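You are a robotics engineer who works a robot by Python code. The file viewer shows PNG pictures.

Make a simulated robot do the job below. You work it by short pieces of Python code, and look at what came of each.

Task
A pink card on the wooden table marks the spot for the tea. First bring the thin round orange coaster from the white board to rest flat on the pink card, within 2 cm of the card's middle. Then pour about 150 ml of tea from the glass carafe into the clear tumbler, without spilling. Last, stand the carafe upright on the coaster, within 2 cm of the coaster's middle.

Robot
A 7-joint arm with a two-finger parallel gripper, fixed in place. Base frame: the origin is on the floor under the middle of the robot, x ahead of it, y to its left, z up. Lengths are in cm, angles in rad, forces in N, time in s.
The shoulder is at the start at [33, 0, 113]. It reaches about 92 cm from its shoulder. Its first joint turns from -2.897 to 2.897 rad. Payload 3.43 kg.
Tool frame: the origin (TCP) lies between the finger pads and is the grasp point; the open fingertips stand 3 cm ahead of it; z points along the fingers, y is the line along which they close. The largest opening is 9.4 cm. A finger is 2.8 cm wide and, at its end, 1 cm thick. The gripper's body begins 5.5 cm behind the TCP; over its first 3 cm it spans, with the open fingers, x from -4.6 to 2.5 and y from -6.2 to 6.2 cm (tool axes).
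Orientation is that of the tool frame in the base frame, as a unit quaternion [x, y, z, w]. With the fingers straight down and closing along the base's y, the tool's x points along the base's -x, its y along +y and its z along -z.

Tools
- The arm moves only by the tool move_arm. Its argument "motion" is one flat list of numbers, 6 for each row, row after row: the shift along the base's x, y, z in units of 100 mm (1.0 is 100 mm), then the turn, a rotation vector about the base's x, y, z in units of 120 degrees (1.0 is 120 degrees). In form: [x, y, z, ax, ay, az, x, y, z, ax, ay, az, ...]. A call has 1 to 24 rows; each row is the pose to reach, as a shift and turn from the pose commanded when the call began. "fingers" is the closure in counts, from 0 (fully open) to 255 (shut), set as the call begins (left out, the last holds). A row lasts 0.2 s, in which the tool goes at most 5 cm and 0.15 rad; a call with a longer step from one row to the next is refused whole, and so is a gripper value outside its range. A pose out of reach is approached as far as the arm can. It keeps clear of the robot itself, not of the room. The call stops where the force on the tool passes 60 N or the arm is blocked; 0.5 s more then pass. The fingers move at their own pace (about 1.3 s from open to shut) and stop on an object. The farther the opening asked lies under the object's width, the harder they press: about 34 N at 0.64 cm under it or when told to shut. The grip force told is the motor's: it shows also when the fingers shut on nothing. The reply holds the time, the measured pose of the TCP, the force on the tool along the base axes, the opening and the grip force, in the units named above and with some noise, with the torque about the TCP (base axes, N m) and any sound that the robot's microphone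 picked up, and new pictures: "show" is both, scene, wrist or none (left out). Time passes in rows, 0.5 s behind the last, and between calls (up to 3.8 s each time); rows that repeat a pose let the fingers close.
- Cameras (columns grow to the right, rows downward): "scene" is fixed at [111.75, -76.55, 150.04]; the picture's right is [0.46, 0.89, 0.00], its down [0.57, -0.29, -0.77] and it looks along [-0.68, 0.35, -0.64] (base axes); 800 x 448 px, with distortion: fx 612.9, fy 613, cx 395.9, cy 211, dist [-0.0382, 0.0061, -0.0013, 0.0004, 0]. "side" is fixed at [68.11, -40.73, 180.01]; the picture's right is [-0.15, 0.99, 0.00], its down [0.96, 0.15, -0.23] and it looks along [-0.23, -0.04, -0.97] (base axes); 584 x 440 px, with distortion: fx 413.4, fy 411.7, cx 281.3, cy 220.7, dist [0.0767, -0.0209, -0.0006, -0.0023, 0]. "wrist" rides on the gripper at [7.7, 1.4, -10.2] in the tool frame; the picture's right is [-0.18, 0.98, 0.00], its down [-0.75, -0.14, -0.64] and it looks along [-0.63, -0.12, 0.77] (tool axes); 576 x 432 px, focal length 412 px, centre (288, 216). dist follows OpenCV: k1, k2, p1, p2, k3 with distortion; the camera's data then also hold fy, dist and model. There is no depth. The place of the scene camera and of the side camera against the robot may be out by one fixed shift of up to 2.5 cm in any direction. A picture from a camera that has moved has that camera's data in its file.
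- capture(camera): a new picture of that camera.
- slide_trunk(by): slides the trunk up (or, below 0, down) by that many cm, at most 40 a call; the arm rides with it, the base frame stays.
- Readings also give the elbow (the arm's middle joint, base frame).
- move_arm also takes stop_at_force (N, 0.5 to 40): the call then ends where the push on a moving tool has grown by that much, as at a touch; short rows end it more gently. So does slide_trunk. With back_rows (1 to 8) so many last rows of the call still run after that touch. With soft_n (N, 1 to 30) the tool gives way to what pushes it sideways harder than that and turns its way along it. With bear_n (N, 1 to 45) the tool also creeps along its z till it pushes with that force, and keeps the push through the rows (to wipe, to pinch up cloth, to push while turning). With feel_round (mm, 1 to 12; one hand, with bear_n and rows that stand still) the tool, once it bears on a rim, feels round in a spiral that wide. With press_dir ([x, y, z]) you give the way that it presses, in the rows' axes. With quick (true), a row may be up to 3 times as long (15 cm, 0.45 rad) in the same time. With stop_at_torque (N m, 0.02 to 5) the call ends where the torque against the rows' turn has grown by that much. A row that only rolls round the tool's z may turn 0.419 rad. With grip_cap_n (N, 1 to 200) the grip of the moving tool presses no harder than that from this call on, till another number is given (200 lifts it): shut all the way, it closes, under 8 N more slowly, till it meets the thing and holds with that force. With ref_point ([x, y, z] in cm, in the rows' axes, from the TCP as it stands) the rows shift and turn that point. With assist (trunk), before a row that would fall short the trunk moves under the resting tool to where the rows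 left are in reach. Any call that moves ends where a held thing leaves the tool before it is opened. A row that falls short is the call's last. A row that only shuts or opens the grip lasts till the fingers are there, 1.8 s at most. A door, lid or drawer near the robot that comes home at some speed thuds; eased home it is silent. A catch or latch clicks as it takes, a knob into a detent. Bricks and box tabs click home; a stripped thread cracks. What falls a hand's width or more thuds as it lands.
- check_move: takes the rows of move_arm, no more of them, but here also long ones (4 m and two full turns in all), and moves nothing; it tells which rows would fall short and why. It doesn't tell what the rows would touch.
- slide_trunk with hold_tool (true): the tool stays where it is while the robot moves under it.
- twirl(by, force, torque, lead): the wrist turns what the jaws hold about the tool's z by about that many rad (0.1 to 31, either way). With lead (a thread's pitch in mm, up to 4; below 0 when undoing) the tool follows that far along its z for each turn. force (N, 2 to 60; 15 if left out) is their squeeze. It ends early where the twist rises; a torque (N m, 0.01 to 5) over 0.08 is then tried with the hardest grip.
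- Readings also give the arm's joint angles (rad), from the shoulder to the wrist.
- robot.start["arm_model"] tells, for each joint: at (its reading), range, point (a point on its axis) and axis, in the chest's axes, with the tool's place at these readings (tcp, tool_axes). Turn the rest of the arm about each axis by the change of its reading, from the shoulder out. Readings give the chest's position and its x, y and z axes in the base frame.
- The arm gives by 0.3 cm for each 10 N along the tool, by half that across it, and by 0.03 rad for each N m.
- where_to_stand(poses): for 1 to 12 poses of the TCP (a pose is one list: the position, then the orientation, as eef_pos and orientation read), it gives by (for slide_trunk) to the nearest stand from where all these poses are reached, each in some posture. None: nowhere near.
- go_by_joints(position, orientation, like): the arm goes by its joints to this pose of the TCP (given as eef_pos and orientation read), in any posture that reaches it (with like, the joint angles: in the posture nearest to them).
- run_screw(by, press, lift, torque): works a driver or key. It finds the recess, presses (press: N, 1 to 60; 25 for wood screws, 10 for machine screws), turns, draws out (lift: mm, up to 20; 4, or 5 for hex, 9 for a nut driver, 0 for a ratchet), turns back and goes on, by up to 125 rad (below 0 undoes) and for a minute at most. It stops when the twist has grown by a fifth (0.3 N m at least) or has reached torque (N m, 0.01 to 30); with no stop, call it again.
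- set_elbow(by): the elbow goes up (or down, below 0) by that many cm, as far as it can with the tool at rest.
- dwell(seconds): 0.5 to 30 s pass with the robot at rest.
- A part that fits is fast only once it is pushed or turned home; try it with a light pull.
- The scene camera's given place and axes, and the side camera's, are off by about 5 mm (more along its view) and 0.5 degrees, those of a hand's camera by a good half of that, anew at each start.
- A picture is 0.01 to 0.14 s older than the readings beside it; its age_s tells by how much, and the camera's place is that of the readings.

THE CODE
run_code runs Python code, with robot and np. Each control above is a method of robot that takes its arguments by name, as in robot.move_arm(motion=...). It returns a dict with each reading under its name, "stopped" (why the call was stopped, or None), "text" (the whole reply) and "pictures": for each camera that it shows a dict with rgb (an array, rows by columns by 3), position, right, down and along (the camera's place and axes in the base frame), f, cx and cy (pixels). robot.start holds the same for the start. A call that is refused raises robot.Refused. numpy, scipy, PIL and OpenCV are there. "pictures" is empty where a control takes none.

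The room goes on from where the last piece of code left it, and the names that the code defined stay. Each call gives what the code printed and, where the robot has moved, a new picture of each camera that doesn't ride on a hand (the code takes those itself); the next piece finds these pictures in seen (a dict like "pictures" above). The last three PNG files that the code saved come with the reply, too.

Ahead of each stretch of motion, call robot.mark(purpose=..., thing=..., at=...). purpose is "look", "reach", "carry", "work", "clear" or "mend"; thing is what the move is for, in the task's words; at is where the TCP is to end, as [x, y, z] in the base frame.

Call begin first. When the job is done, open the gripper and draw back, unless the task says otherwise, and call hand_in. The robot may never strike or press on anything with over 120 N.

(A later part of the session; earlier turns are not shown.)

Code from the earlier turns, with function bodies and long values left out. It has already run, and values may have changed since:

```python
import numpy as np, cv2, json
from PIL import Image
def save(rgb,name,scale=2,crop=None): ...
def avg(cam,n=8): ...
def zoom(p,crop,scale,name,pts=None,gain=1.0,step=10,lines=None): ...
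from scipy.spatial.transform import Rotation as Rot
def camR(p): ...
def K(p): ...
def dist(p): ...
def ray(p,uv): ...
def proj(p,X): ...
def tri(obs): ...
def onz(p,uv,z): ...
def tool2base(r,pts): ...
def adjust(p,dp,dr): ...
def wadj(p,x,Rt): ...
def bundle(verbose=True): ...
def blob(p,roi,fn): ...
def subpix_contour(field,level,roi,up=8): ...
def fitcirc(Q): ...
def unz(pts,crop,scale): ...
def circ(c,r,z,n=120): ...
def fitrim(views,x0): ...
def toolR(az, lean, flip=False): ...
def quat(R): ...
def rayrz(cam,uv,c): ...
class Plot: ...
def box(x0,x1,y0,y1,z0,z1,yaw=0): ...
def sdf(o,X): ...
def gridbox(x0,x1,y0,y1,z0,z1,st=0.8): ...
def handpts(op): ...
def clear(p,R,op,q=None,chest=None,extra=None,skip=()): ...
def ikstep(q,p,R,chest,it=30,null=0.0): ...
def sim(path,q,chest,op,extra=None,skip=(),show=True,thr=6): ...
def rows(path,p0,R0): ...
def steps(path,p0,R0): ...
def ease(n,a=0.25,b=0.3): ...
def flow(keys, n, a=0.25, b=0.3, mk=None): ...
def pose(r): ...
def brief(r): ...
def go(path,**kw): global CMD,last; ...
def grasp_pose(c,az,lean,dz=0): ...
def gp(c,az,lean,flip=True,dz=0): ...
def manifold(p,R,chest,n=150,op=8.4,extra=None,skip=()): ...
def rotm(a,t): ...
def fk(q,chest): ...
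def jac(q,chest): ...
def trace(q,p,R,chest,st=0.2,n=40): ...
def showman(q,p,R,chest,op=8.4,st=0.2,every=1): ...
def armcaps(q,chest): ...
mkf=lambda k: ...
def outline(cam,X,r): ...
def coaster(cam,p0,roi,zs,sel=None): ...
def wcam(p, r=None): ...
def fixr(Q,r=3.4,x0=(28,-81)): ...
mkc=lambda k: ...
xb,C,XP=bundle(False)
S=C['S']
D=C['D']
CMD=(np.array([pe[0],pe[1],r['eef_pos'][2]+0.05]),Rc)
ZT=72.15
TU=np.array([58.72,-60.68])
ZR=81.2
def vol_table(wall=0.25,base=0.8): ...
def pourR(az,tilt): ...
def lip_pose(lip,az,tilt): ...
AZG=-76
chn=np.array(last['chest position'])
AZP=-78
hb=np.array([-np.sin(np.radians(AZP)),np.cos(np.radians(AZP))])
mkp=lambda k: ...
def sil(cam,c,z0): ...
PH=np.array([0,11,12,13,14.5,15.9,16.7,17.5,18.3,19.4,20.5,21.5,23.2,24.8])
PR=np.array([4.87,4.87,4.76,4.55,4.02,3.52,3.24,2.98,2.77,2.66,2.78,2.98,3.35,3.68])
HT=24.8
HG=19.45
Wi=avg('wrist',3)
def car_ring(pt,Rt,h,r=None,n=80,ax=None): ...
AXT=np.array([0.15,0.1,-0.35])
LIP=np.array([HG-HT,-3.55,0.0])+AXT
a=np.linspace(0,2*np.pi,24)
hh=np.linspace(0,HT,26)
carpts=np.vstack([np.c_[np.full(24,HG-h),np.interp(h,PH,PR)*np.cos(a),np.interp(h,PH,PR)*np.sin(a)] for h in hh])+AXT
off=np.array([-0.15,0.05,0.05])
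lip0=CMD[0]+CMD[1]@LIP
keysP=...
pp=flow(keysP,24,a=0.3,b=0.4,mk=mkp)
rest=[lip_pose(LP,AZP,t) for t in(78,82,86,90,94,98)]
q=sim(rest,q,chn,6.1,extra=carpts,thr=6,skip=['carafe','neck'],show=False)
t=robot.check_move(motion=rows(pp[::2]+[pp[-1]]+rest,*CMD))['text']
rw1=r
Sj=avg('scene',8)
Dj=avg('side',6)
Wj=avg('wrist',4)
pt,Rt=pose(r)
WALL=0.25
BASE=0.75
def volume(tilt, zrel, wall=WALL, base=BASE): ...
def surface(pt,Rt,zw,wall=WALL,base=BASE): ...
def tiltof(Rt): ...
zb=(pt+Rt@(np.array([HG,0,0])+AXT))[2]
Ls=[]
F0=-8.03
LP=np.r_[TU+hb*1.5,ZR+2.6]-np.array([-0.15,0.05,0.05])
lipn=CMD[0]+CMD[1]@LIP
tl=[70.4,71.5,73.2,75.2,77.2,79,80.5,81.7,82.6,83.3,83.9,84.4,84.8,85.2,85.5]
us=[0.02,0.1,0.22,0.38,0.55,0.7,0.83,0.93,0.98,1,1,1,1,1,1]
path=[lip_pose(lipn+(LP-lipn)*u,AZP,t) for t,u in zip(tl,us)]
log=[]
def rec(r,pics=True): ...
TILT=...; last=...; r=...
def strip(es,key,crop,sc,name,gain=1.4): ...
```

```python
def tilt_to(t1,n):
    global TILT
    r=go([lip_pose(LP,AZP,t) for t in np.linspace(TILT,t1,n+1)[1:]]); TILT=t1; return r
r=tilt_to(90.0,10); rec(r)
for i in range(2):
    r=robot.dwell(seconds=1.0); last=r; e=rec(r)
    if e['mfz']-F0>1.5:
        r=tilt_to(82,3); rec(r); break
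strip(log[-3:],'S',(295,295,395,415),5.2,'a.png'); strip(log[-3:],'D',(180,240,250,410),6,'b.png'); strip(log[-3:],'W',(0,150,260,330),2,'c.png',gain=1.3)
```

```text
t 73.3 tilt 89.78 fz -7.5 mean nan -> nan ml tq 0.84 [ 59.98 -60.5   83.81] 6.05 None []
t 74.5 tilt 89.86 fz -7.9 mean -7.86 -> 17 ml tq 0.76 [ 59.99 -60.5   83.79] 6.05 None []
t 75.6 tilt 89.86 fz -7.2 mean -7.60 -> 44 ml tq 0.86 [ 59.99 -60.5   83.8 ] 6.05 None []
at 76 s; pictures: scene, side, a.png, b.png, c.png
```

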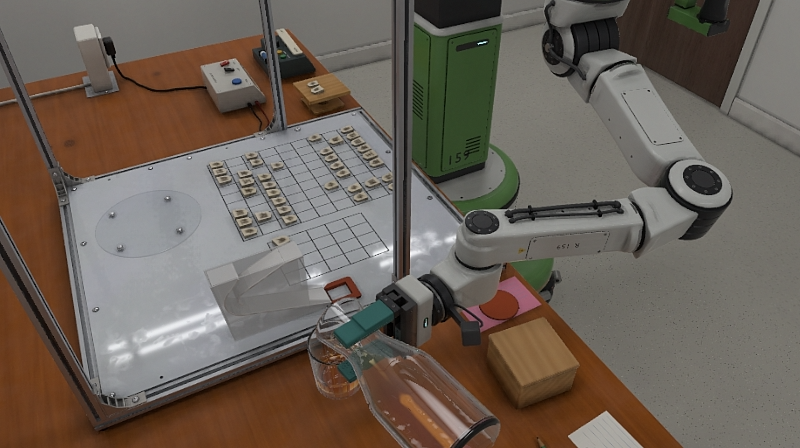

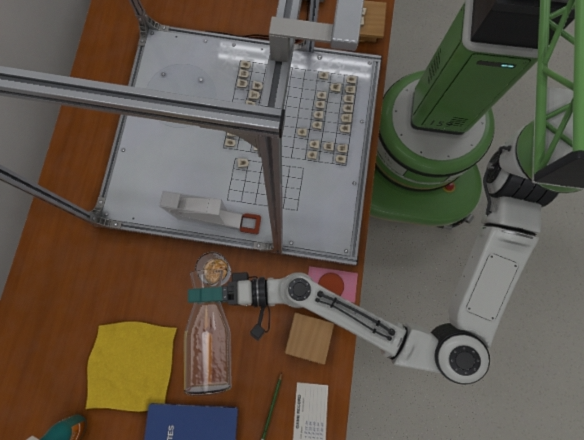

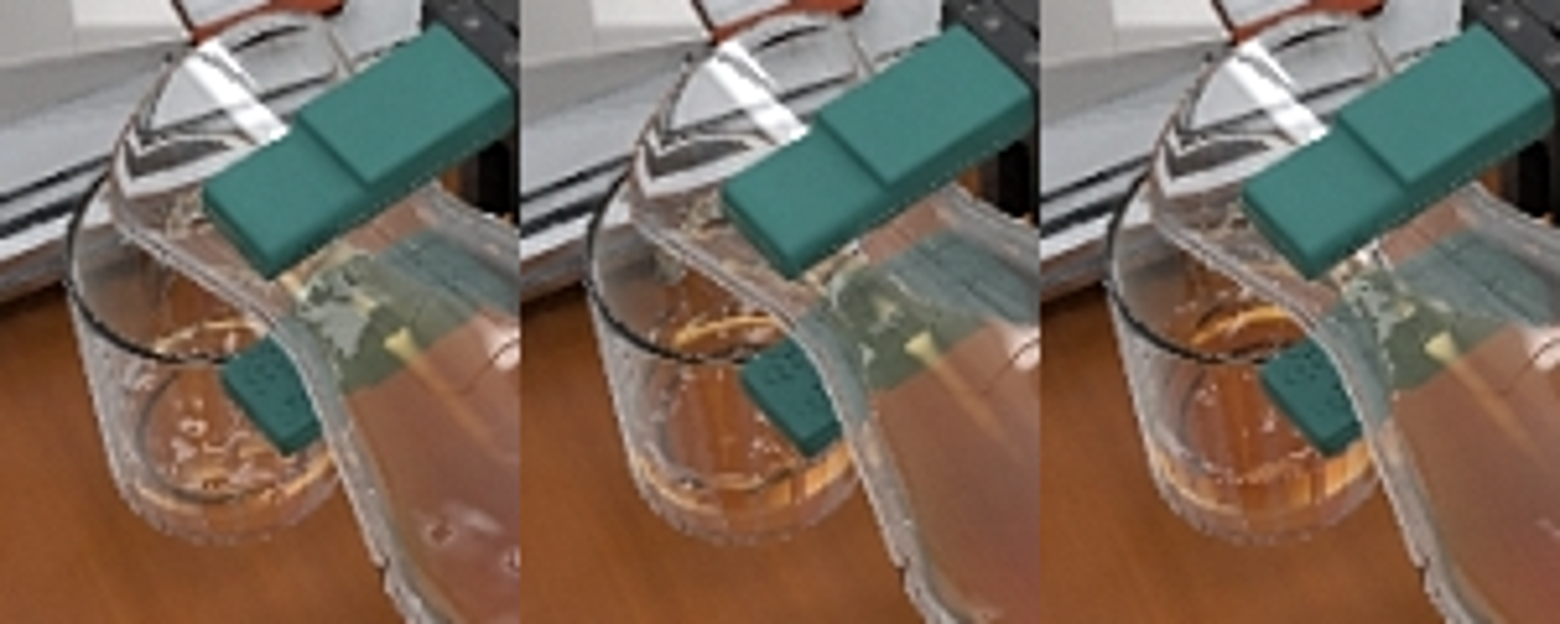

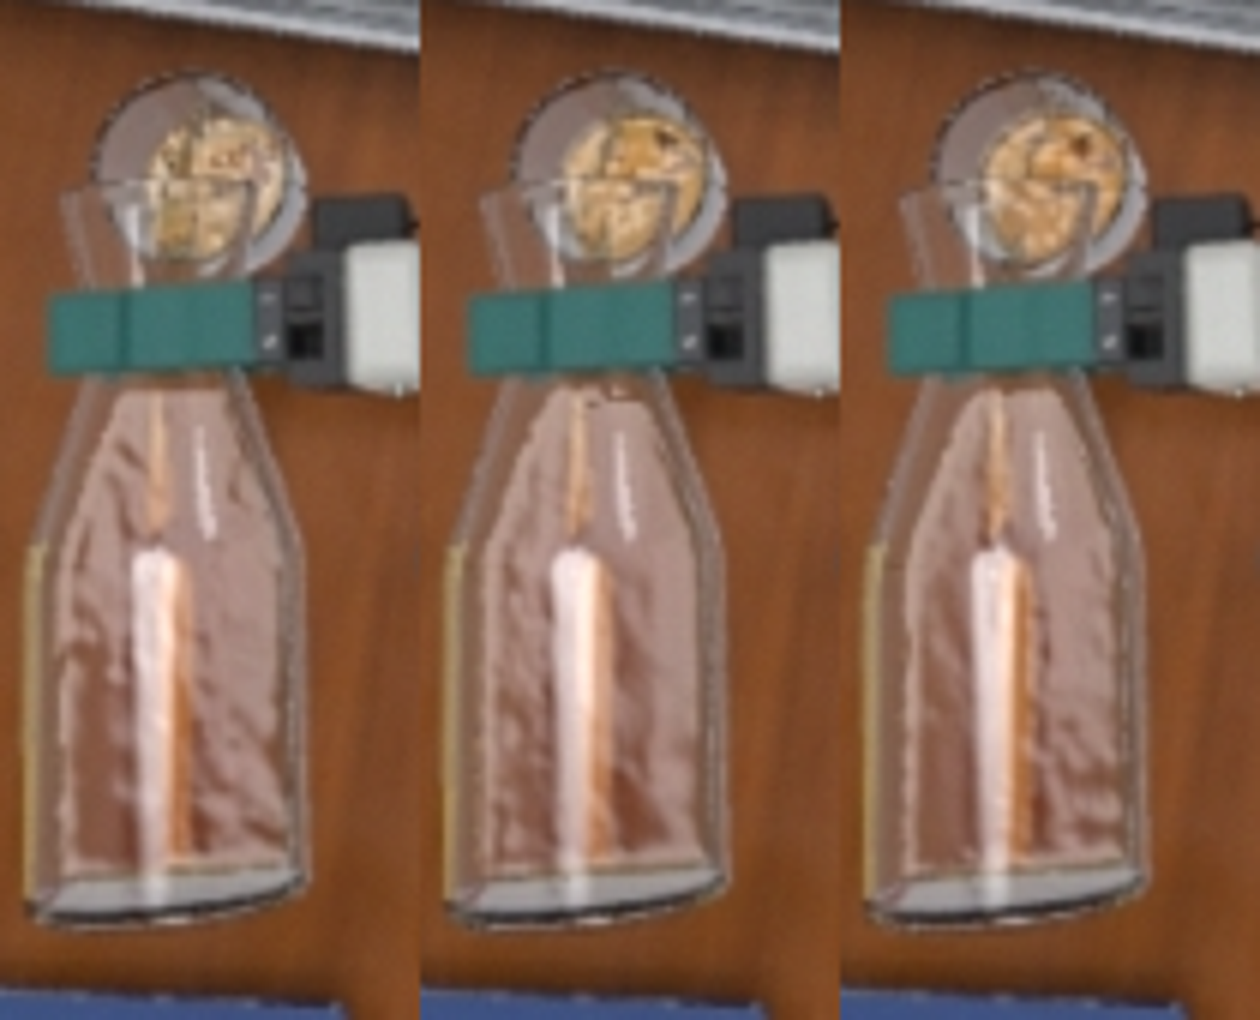

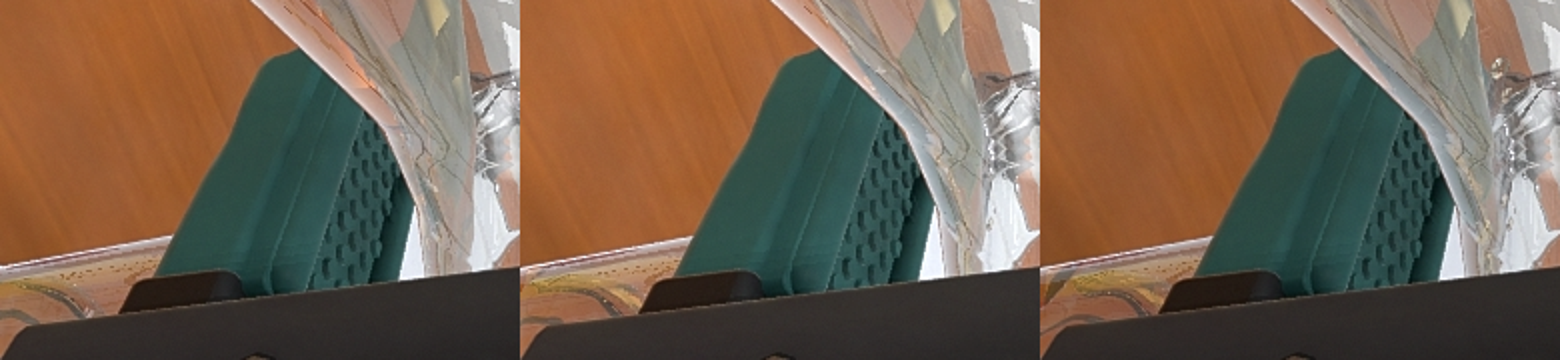

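```python
Sk=avg('scene',6); Dk=avg('side',4); Wk=avg('wrist',3)
# inner floor of the tumbler from the earlier wrist view
ringW=unz([(946,530),(960,560),(1020,574),(1100,558),(1180,516),(1228,468),(1234,440),(1200,410)],(276,0),4.5)
for z in(72.6,72.8,73.0,73.2,73.4): print(z,fitcirc(np.array([onz(C['W1'],uv,z) for uv in ringW])),[round(float(np.linalg.norm(onz(S,uv,z)[:2]-TU)),2) for uv in[(338,357.3),(325,361.5),(348,359.5)]])
def t_rin(h): return 3.45+(4.0-3.45)*h/9.05-0.25
def t_vol(h,hb_=0.9): 
    hs=np.linspace(hb_,h,50); return np.trapezoid(np.pi*t_rin(hs)**2,hs)
for h in(1.5,2,2.5,3,3.5,4,4.5,5,5.5,6):
    uv=proj(S,circ(TU,t_rin(h),ZT+h)); print(h,round(t_vol(h)),'near v %.1f far v %.1f'%(uv[:,1].max(),uv[:,1].min()))
zoom(Sk,(300,330,370,405),13,'a.png',gain=1.6,step=5)
zoom(Wk,(0,250,110,330),10,'b.png',gain=1.5,step=10,lines=[proj(wcam(Wk),circ(TU,t_rin(h),ZT+h)) for h in(1,2,3,4,5)])
zoom(Dk,(185,245,245,300),14,'c.png',gain=1.5,step=5)
```

```text
72.6 (array([ 59.31, -61.23]), np.float64(3.2762851710841314), np.float64(0.029911315675820515)) [3.68, 3.71, 3.45]
72.8 (array([ 59.02, -61.04]), np.float64(3.2521724163973977), np.float64(0.029691174821275663)) [3.53, 3.58, 3.32]
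73.0 (array([ 58.73, -60.85]), np.float64(3.2280596617075226), np.float64(0.02947103396673069)) [3.38, 3.45, 3.19]
73.2 (array([ 58.44, -60.66]), np.float64(3.203946907021106), np.float64(0.029250893112187763)) [3.23, 3.32, 3.06]
73.4 (array([ 58.15, -60.47]), np.float64(3.1798341523330063), np.float64(0.029030752257640336)) [3.08, 3.19, 2.94]
1.5 20 near v 392.1 far v 355.1
2 37 near v 390.3 far v 352.9
2.5 55 near v 388.5 far v 350.7
3 73 near v 386.7 far v 348.5
3.5 91 near v 384.8 far v 346.3
4 109 near v 382.9 far v 344.1
4.5 128 near v 381.1 far v 341.8
5 147 near v 379.2 far v 339.6
5.5 167 near v 377.3 far v 337.3
6 186 near v 375.3 far v 335.0
at 80 s; pictures: a.png, b.png, c.png
```

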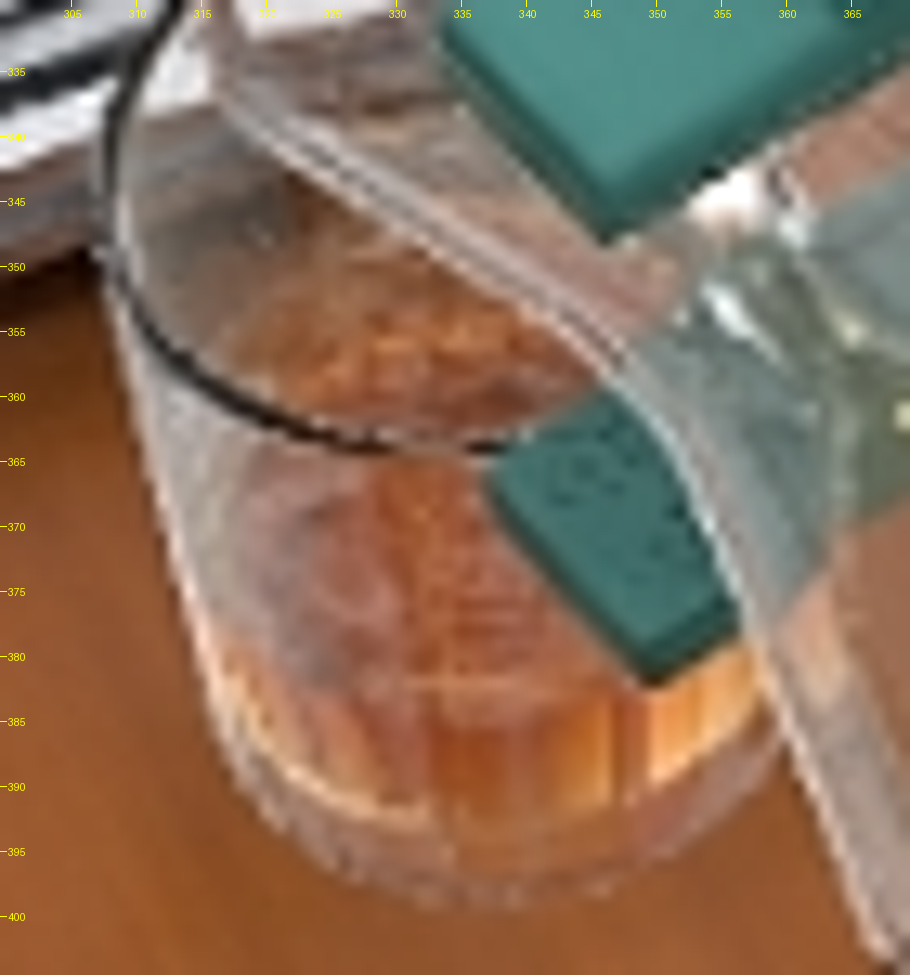

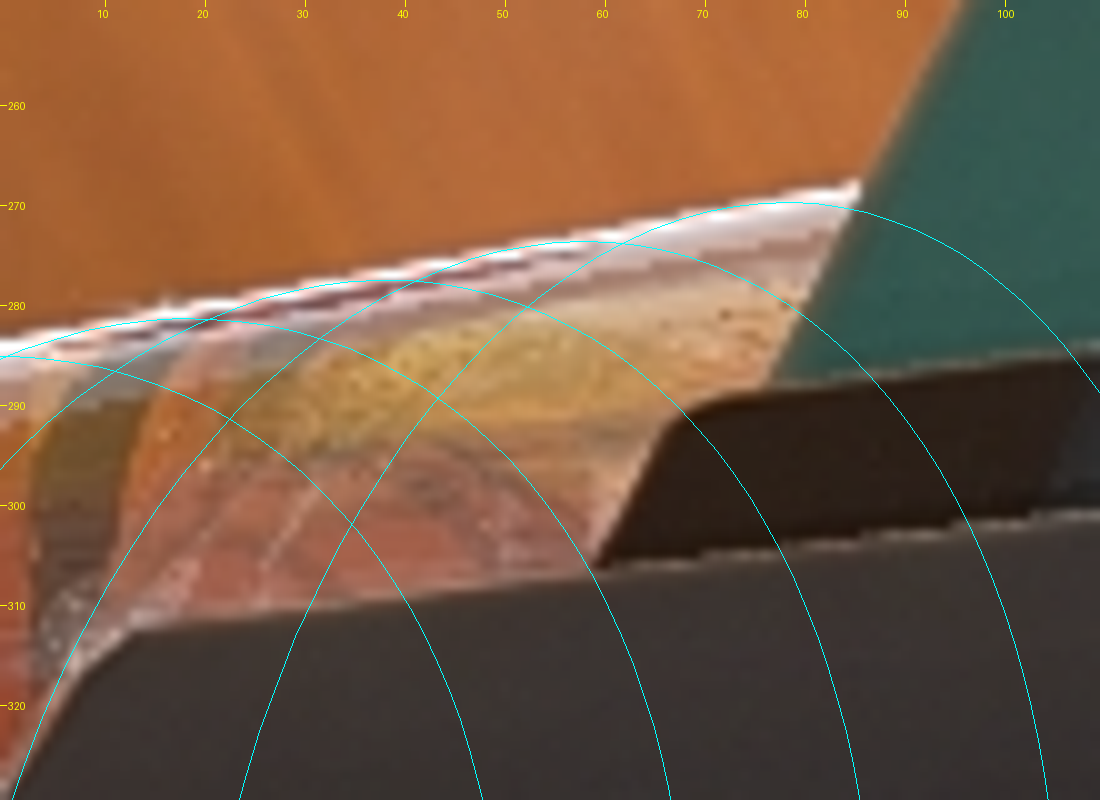

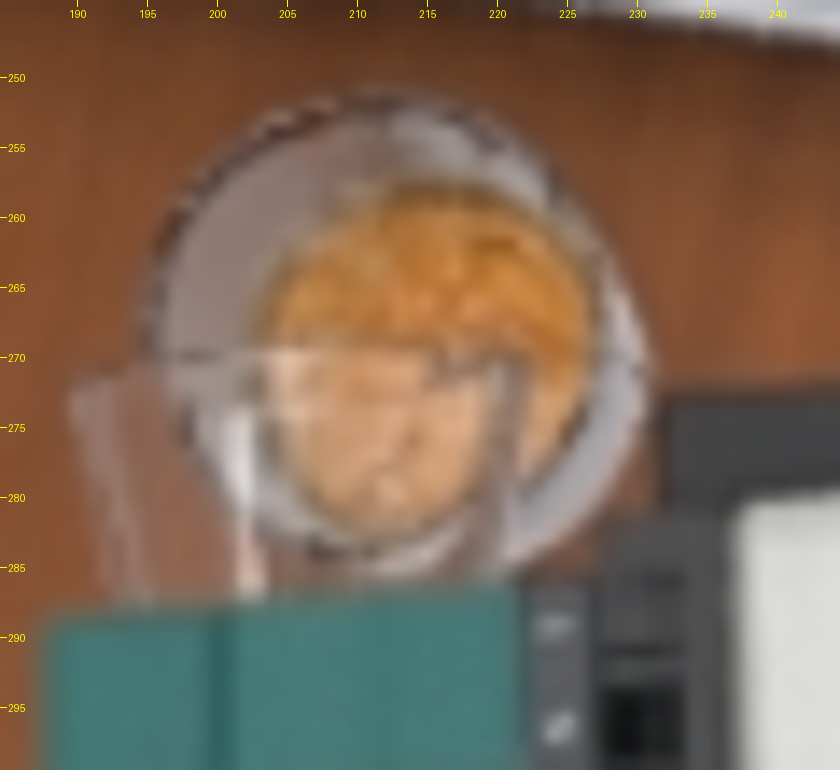

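```python
r=robot.dwell(seconds=1.5); last=r; e=rec(r)
if e['mfz']-F0>1.4:
    r=tilt_to(82,3); rec(r)
e=log[-1]
zoom(e['S'],(300,330,370,405),13,'a.png',gain=1.6,step=5)
strip([log[-4],log[-3],log[-2],log[-1]],'S',(308,345,362,402),7,'b.png',gain=1.6)
zoom(e['D'],(180,240,250,400),6,'c.png',gain=1.5,step=10)
```

```text
t 85.7 tilt 89.86 fz -6.5 mean -6.89 -> 116 ml tq 0.75 [ 59.99 -60.5   83.8 ] 6.05 None []
at 86 s; pictures: scene, side, a.png, b.png, c.png
```

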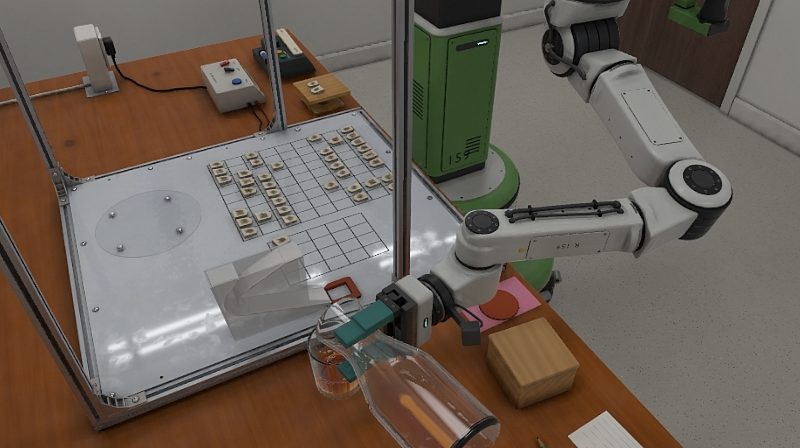

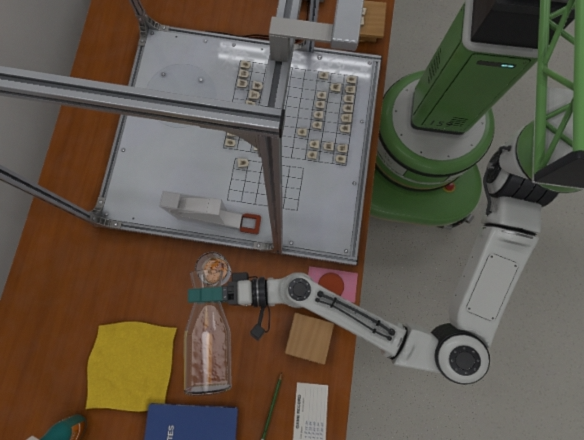

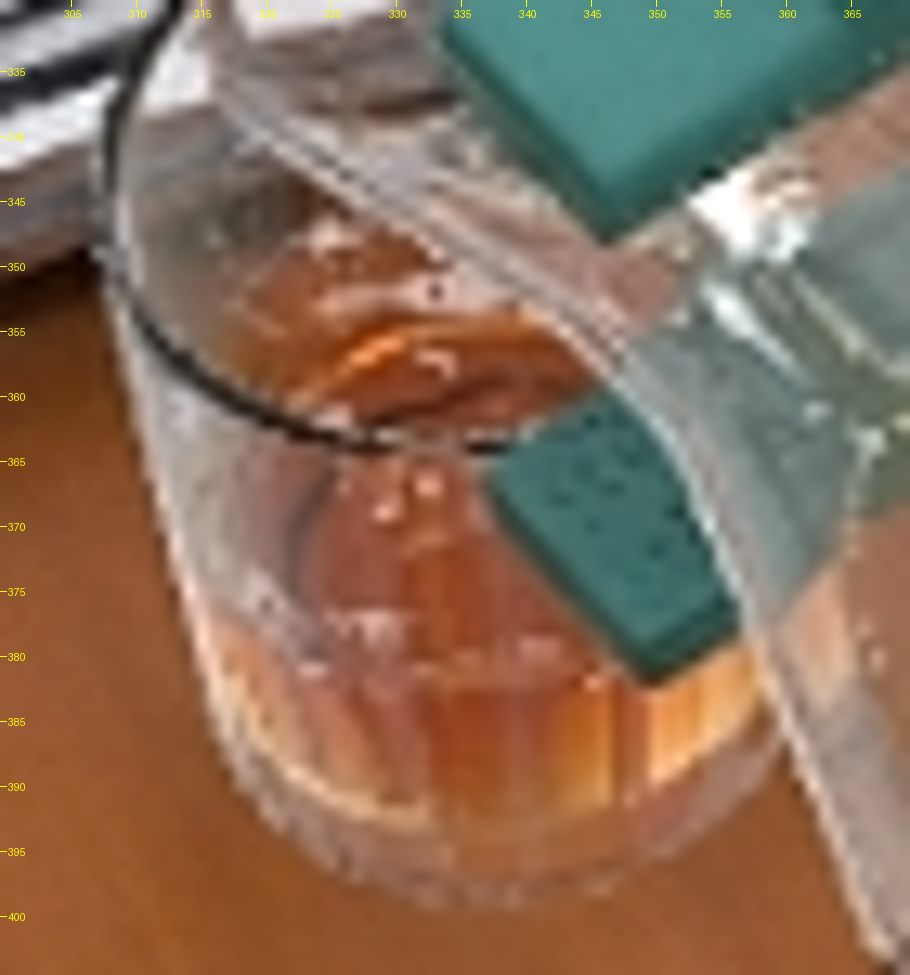

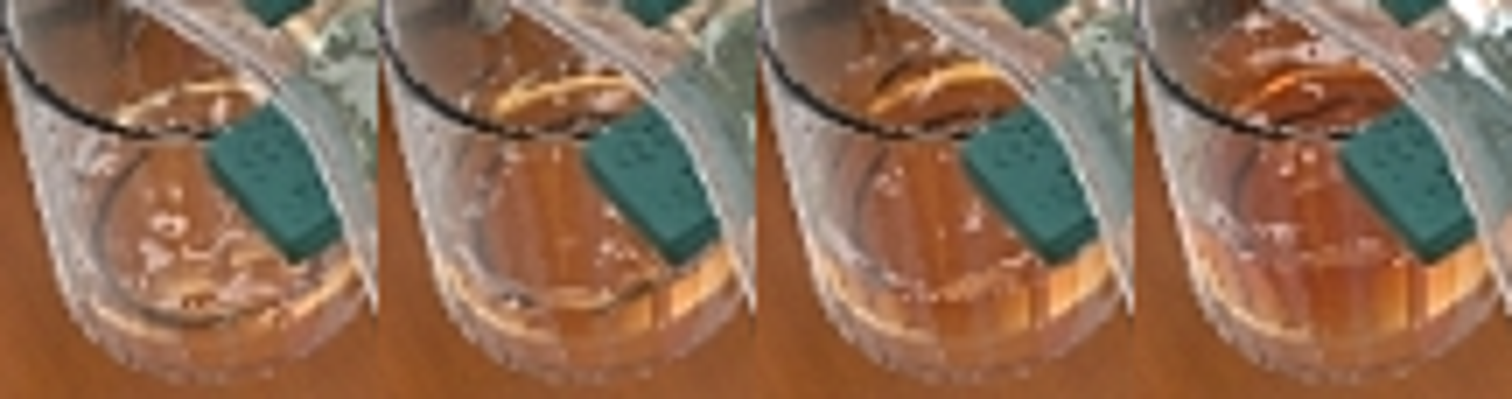

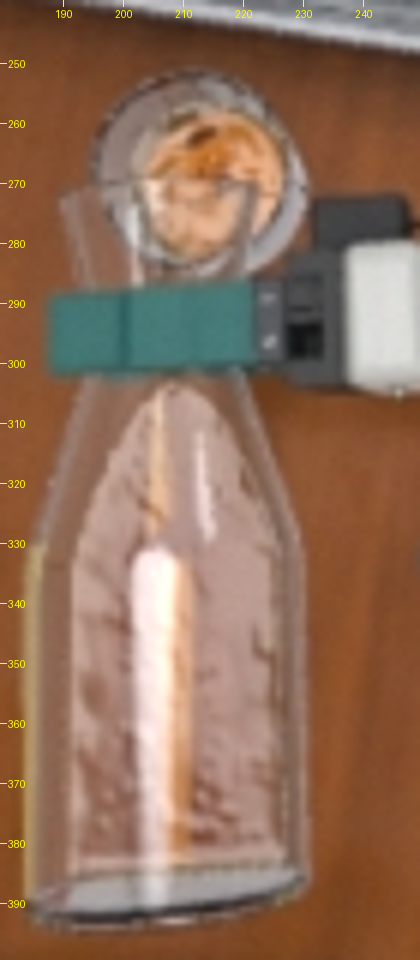

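```python
r=tilt_to(92.5,3); e0=rec(r,pics=False); e0['S']=robot.capture(camera='scene')['pictures']['scene']
r=robot.dwell(seconds=3.0 if e0['t']<91.5 else 2.0); last=r; e1=rec(r,pics=False); e1['S']=robot.capture(camera='scene')['pictures']['scene']
tl=[91.8,90.2,88,85.4,82.6,79.8,77.2,75,73.4,72.4,72]; up=[0,0,0,0,0.05,0.2,0.45,0.75,1.0,1.15,1.2]
r=go([lip_pose(LP+[0,0,u],AZP,t) for t,u in zip(tl,up)]); TILT=72; rec(r,pics=False)
r=robot.dwell(seconds=3); last=r; e2=rec(r)
Sl=avg('scene',6); Dl=avg('side',4)
strip([e0,e1,e2],'S',(305,335,365,402),8,'a.png',gain=1.6)
zoom(Sl,(300,325,370,405),13,'b.png',gain=1.6,step=5)
zoom(Dl,(180,240,250,405),6.5,'c.png',gain=1.5,step=10)
```

```text
t 90.6 tilt 92.61 fz -5.7 mean nan -> nan ml tq 0.74 [ 60.13 -60.34  83.74] 6.05 None []
t 93.7 tilt 92.61 fz -6.6 mean -6.80 -> 125 ml tq 0.72 [ 60.07 -60.29  83.79] 6.05 None []
t 96.2 tilt 71.85 fz -6.6 mean nan -> nan ml tq 0.71 [ 60.   -60.27  85.1 ] 6.05 None []
t 99.2 tilt 72.01 fz -5.3 mean -6.74 -> 131 ml tq 0.76 [ 60.02 -60.25  85.09] 6.05 None []
at 99 s; pictures: scene, side, a.png, b.png, c.png
```

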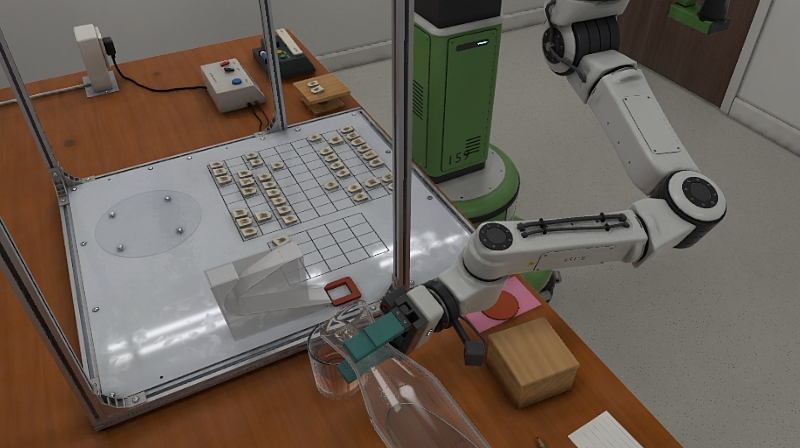

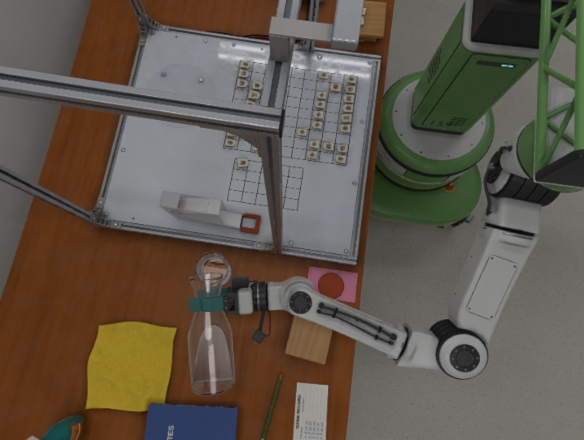

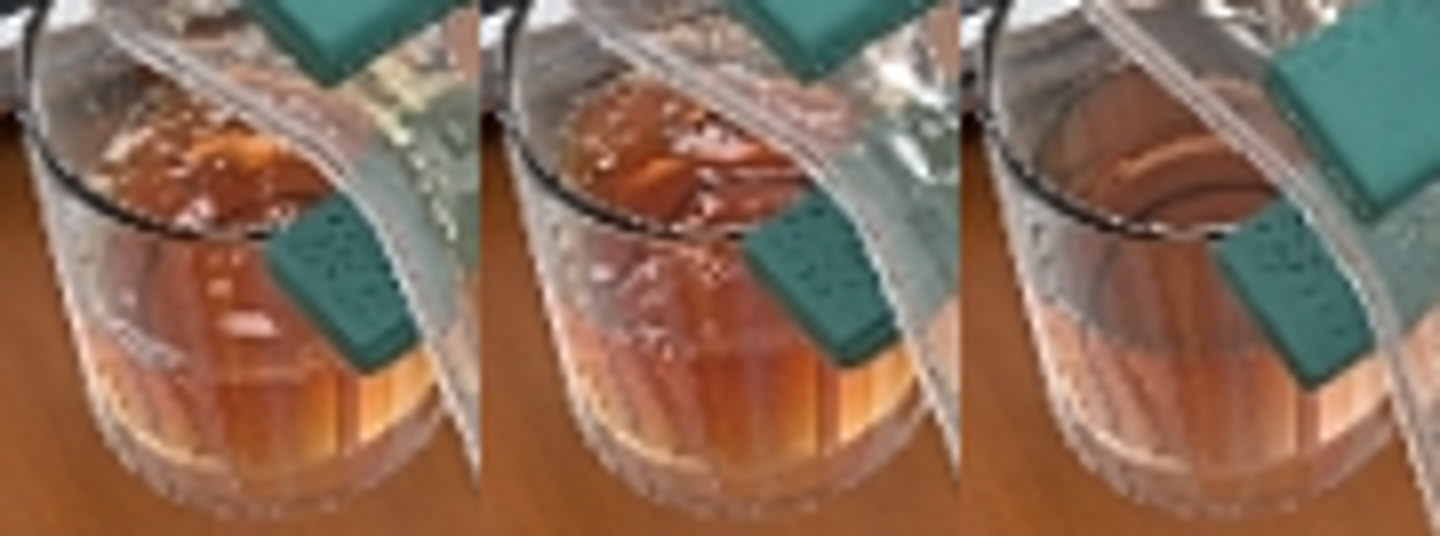

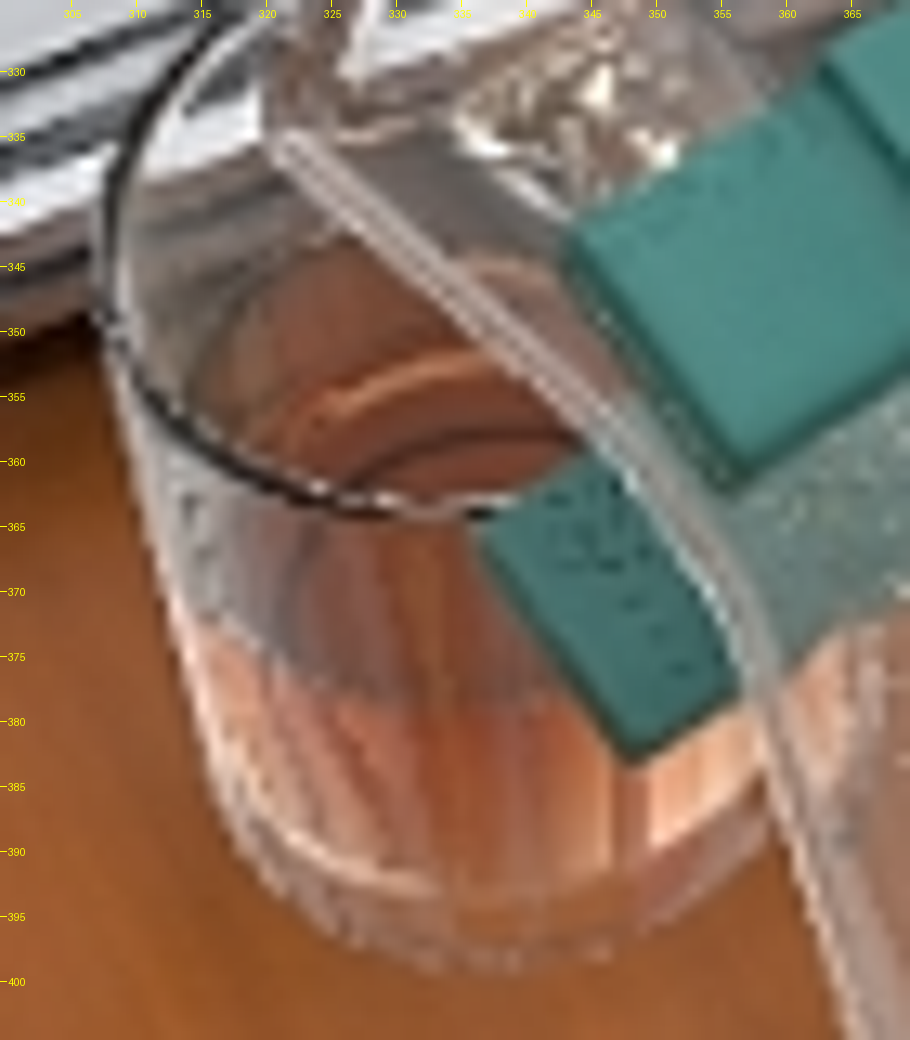

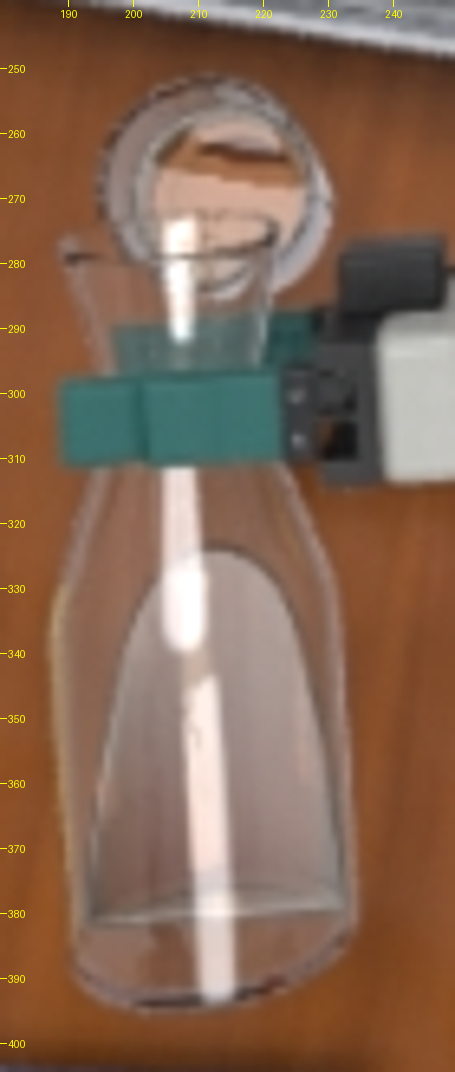

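```python
pt2,Rt2=pose(last); zb2=(pt2+Rt2@(np.array([HG,0,0])+AXT))[2]
def surface(pt,Rt,zw,wall=WALL,base=BASE,n=600):
    out=[[],[]]; ax=-Rt[:,0]; e1=np.cross(ax,[0,0,1.]); e1/=np.linalg.norm(e1); e2=np.cross(e1,ax)
    for h in np.linspace(base,HT,n):
        c=pt+Rt@(np.array([HG-h,0,0])+AXT); r=np.interp(h,PH,PR)-wall; v=(zw-c[2])/e2[2]
        if abs(v)<r:
            w=np.sqrt(r*r-v*v); out[0].append(c+e2*v+e1*w); out[1].append(c+e2*v-e1*w)
    return np.array(out[0]+out[1][::-1]+out[0][:1])
pt1,Rt1=pose(rw1); zb1=(pt1+Rt1@(np.array([HG,0,0])+AXT))[2]
for nm,pt,Rt,zb,dzs in(('before',pt1,Rt1,zb1,(0.9,1.1,1.3,1.5)),('after',pt2,Rt2,zb2,(-0.7,-0.5,-0.3,-0.1))):
    for dz in dzs:
        X=surface(pt,Rt,zb+dz); uv=proj(D,X); print(nm,dz,round(volume(tiltof(Rt),dz)),'tip %.1f back %.1f'%(uv[:,1].min(),(uv[0,1]+uv[-2,1])/2))
for nm,im in(('before',Dj),('after',Dl)):
    col=im['rgb'][:,214:217].mean((1,2)); print(nm,'tip',[(v,int(col[v])) for v in range(314,329)])
    col=im['rgb'][:,200:205].mean((1,2)); print(nm,'back',[(v,int(col[v])) for v in range(377,389)])
far=np.array([(313.8,355),(316,349.5),(320.5,344.7),(325,342.3)]); near=np.array([(321.5,376),(325,377.6),(329,378.6),(339,378.7)])
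for h in(4.7,4.9,5.1,5.3):
    print(h,round(t_vol(h,0.95)),'rin %.2f'%t_rin(h),[round(float(np.linalg.norm(onz(S,uv,ZT+h)[:2]-TU)),2) for uv in far],[round(float(np.linalg.norm(onz(S,uv,ZT+h)[:2]-TU)),2) for uv in near])
r=robot.dwell(seconds=6); last=r; rec(r,pics=False)
zoom(Sl,(300,325,370,405),13,'b.png',gain=1.6,step=5,lines=[proj(S,circ(TU,t_rin(h),ZT+h)) for h in(0.95,5.0)])
```

```text
before 0.9 242 tip 319.7 back 383.0
before 1.1 264 tip 318.7 back 383.5
before 1.3 286 tip 317.5 back 384.0
before 1.5 310 tip 316.5 back 384.5
after -0.7 115 tip 326.0 back 378.9
after -0.5 131 tip 324.3 back 379.3
after -0.3 149 tip 322.7 back 379.7
after -0.1 167 tip 321.3 back 380.2
before tip [(314, 66), (315, 66), (316, 66), (317, 64), (318, 64), (319, 93), (320, 105), (321, 106), (322, 105), (323, 105), (324, 104), (325, 104), (326, 103), (327, 103), (328, 103)]
before back [(377, 64), (378, 63), (379, 62), (380, 64), (381, 65), (382, 64), (383, 65), (384, 72), (385, 78), (386, 72), (387, 72), (388, 71)]
after tip [(314, 67), (315, 66), (316, 67), (317, 68), (318, 68), (319, 69), (320, 69), (321, 70), (322, 70), (323, 65), (324, 60), (325, 92), (326, 105), (327, 105), (328, 105)]
after back [(377, 66), (378, 65), (379, 67), (380, 77), (381, 86), (382, 68), (383, 68), (384, 71), (385, 72), (386, 69), (387, 66), (388, 65)]
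4.7 134 rin 3.49 [3.59, 3.77, 3.85, 3.82] [3.42, 3.38, 3.33, 3.26]
4.9 142 rin 3.50 [3.53, 3.66, 3.72, 3.67] [3.52, 3.49, 3.46, 3.4]
5.1 149 rin 3.51 [3.47, 3.56, 3.59, 3.52] [3.62, 3.61, 3.58, 3.54]
5.3 157 rin 3.52 [3.41, 3.47, 3.46, 3.37] [3.72, 3.73, 3.71, 3.68]
t 105.2 tilt 72.01 fz -6.5 mean -6.56 -> 150 ml tq 0.68 [ 60.02 -60.25  85.09] 6.05 None []
at 105 s; pictures: scene, side, b.png
```

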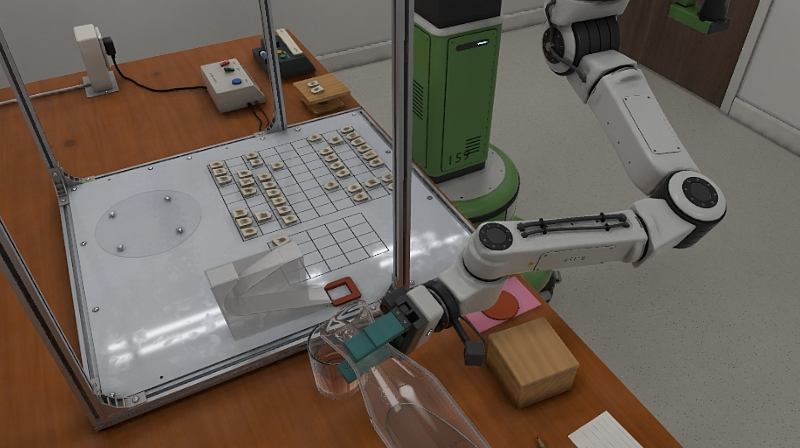

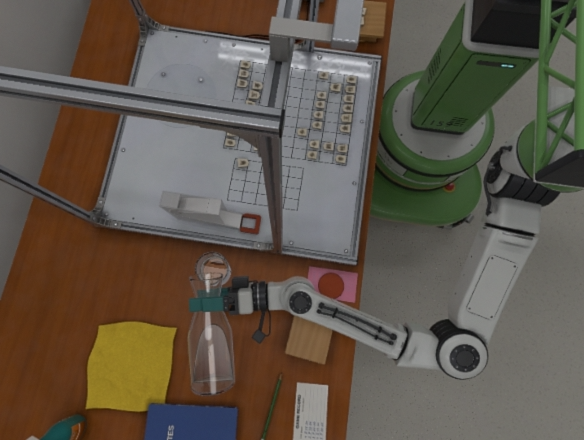

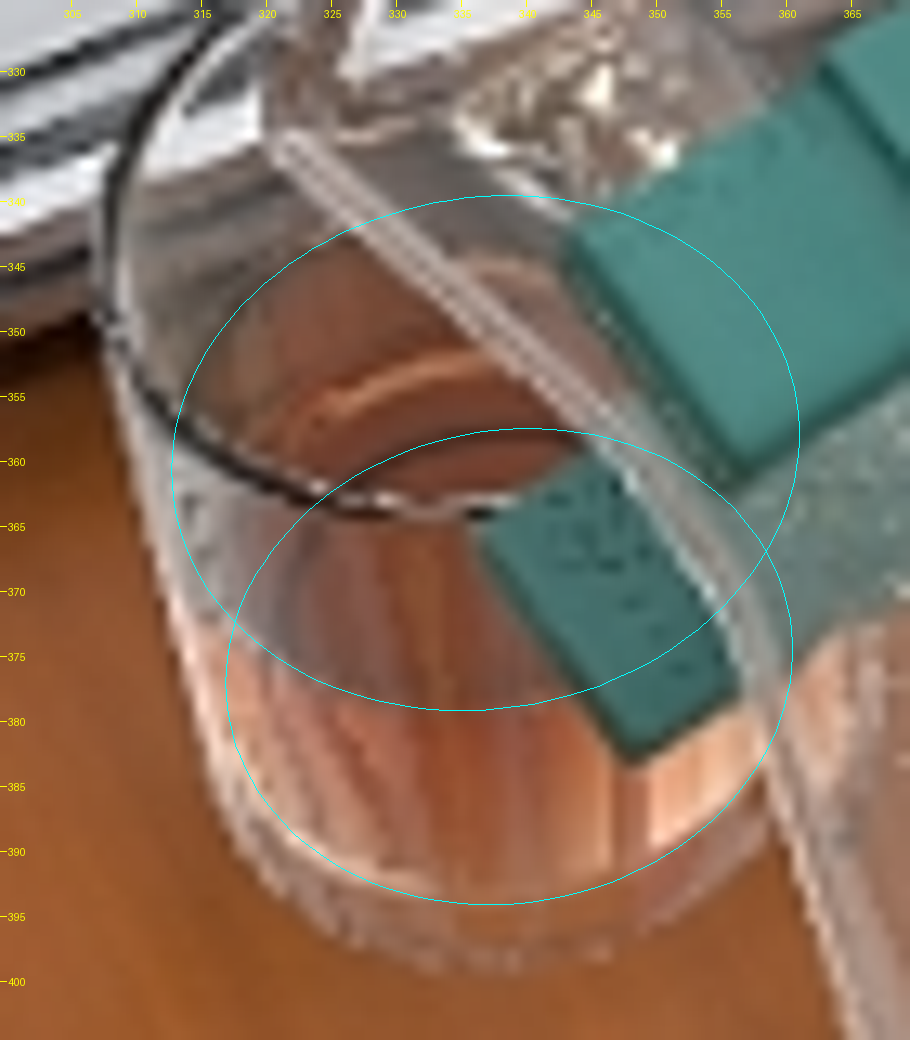

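```python
CST=np.array([57.66,-30.95]); TGT=CST+[0.3,0.0]
AZF=-120; Rf=pourR(AZF,0); off=np.array([-0.12,0.05,0.05])
pf=np.r_[TGT,ZT+0.28]-Rf@(np.array([HG,0,0])+AXT)-off; print(pf)
mkt=lambda k:(k[:3],pourR(k[3],k[4]))
p0_=CMD[0]
keys=[[*p0_,AZP,72],[67.3,-58,92,AZP-1,52],[68,-54.5,98,AZP-5,24],[66,-47,101,-94,3],[62,-38.5,101,-108,0],[58.6,-32.2,99,-118,0],[pf[0],pf[1],pf[2]+3.6,AZF,0]]
pp=flow(keys,24,a=0.22,b=0.3,mk=mkt); print(steps(pp,*CMD).max(0))
chn=np.array(last['chest position'])
q=sim(pp,last['joint angles'],chn,6.1,extra=carpts,thr=6,skip=['carafe','neck'])
away=[(pf,Rf)]+[(pf-Rf[:,2]*d+[0,0,z],Rf) for d,z in((4,0),(8,0.5),(12,3),(14,7))]
q=sim(away,q,chn,9.4,thr=6,skip=['carafe','neck'])
t=robot.check_move(motion=rows(pp[1::2]+away,*CMD))['text']; print(t); assert 'every row' in t
```

```text
[ 57.82 -31.25  91.98]
[3.3  0.11]
0 [ 66.3  -59.5   86.68] q [ 0.07  1.23  1.53  1.75  0.13 -0.45 -0.1 ] elb [67.56 -6.35 91.05] err 0.00
3 [ 66.81 -58.93  89.14] q [ 0.05  1.26  1.5   1.76  0.02 -0.44 -0.17] elb [68.07 -5.69 92.22] err 0.00
6 [ 67.55 -57.3   93.73] q [ 0.    1.31  1.44  1.78 -0.22 -0.4  -0.31] elb [68.93 -3.94 94.44] err 0.00
9 [ 67.99 -54.88  97.65] q [-0.06  1.38  1.41  1.79 -0.47 -0.32 -0.47] elb [69.67 -1.43 97.09] err 0.00
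12 [ 67.06 -50.28 100.39] q [-0.19  1.52  1.49  1.84 -0.76 -0.13 -0.63] elb [ 70.06   3.25 101.92] err 0.00
15 [ 63.78 -42.   101.  ] q [-0.37  1.81  1.69  1.95 -0.88  0.3  -0.84] elb [ 68.04   9.46 111.66] err 0.00
18 [ 59.47 -33.62  99.95] q [-0.51  1.93  1.79  2.07 -0.75  0.63 -0.95] elb [ 65.23  13.97 115.72] err 0.00
21 [ 57.88 -31.31  96.02] q [-0.52  1.88  1.87  2.1  -0.66  0.7  -0.92] elb [ 65.66  14.62 113.63] err 0.00
23 [ 57.82 -31.25  95.58] q [-0.52  1.87  1.88  2.1  -0.66  0.7  -0.91] elb [ 65.78  14.59 113.31] err 0.00
clear: [((1.6, 0), ('fing', 'tumbler')), ((2.0, 23), ('held', 'board')), ((2.6, 0), ('body', 'tumbler')), ((2.8, 18), ('held', 'block')), ((3.3, 0), ('held', 'book')), ((3.5, 0), ('held', 'tumbler')), ((3.8, 23), ('held', 'table')), ((4.2, 0), ('wrist', 'block')), ((4.4, 0), ('body', 'block'))]
0 [ 57.82 -31.25  91.98] q [-0.5   1.8   1.94  2.07 -0.61  0.7  -0.86] elb [ 66.67  14.19 110.47] err 0.00
3 [ 63.82 -20.86  94.98] q [-0.71  1.93  1.97  1.99 -0.54  1.03 -0.98] elb [ 61.8   20.37 115.27] err 0.00
4 [ 64.82 -19.13  98.98] q [-0.77  2.02  1.91  1.97 -0.57  1.11 -1.05] elb [ 59.79  21.15 118.24] err 0.00
clear: [((5.8, 0), ('cam', 'block'))]
every row is in reach
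at 105 s; pictures: scene, side
```

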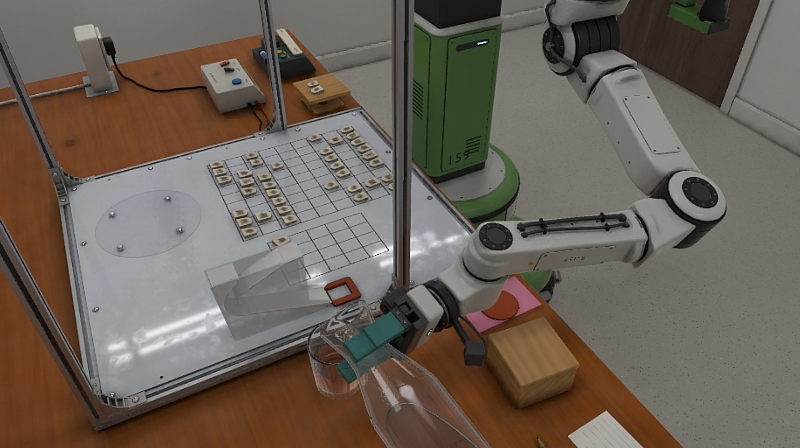

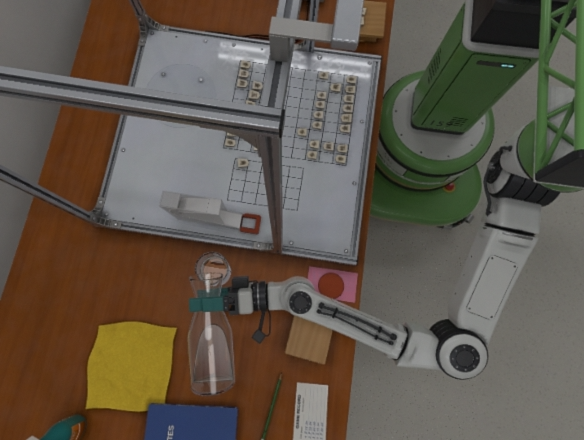

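```python
t=robot.check_move(motion=rows(pp,*CMD))['text']; assert 'every row' in t
robot.mark(purpose='carry',thing='glass carafe',at=[float(v) for v in pf])
r=go(pp); brief(r); pt,Rt=pose(r); rm=r
print('cmd',CMD[0],'meas',pt,np.degrees(Rot.from_matrix(Rt@CMD[1].T).as_rotvec()))
Sm=avg('scene',6); Dm=avg('side',6); Wm=avg('wrist',3)
zoom(Sm,(440,140,600,340),5.5,'a.png',gain=1.4,lines=[proj(S,car_ring(pt,Rt,HT,3.57,ax=AXT)),proj(S,car_ring(pt,Rt,0.2,ax=AXT))])
zoom(Dm,(290,245,390,335),11,'b.png',gain=1.4,lines=[proj(D,car_ring(pt,Rt,HT,3.57,ax=AXT)),proj(D,car_ring(pt,Rt,0.2,ax=AXT))])
save(np.clip(np.abs(Wm['rgb']-Wi['rgb'])*4,0,255),'c.png',1.5)
```

```text
{'stopped': None, 'time_s': 110.5, 'eef_pos': [57.67, -31.29, 95.77], 'orientation': [0.615, 0.354, -0.609, 0.354], 'contact_force': [-0.4, 0.4, -6.3], 'wrist_torque': [0.0, 0.02, 0.01], 'opening': 6.05, 'finger_force': 33.8, 'joint angles': [-0.531, 1.861, 1.845, 2.112, -0.627, 0.674, -0.944], 'elbow': [65.75, 15.04, 112.95], "joints allow a turn about the tool's z of": [5.585, -1.396], 'trunk travel left (down, up)': [-22.9, 38.1], 'chest position': [33.01, 0.03, 103.36]}
cmd [ 57.82 -31.25  95.58] meas [ 57.67 -31.29  95.77] [ 0.24 -0.42  0.09]
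at 110 s; pictures: scene, side, a.png, b.png, c.png
```

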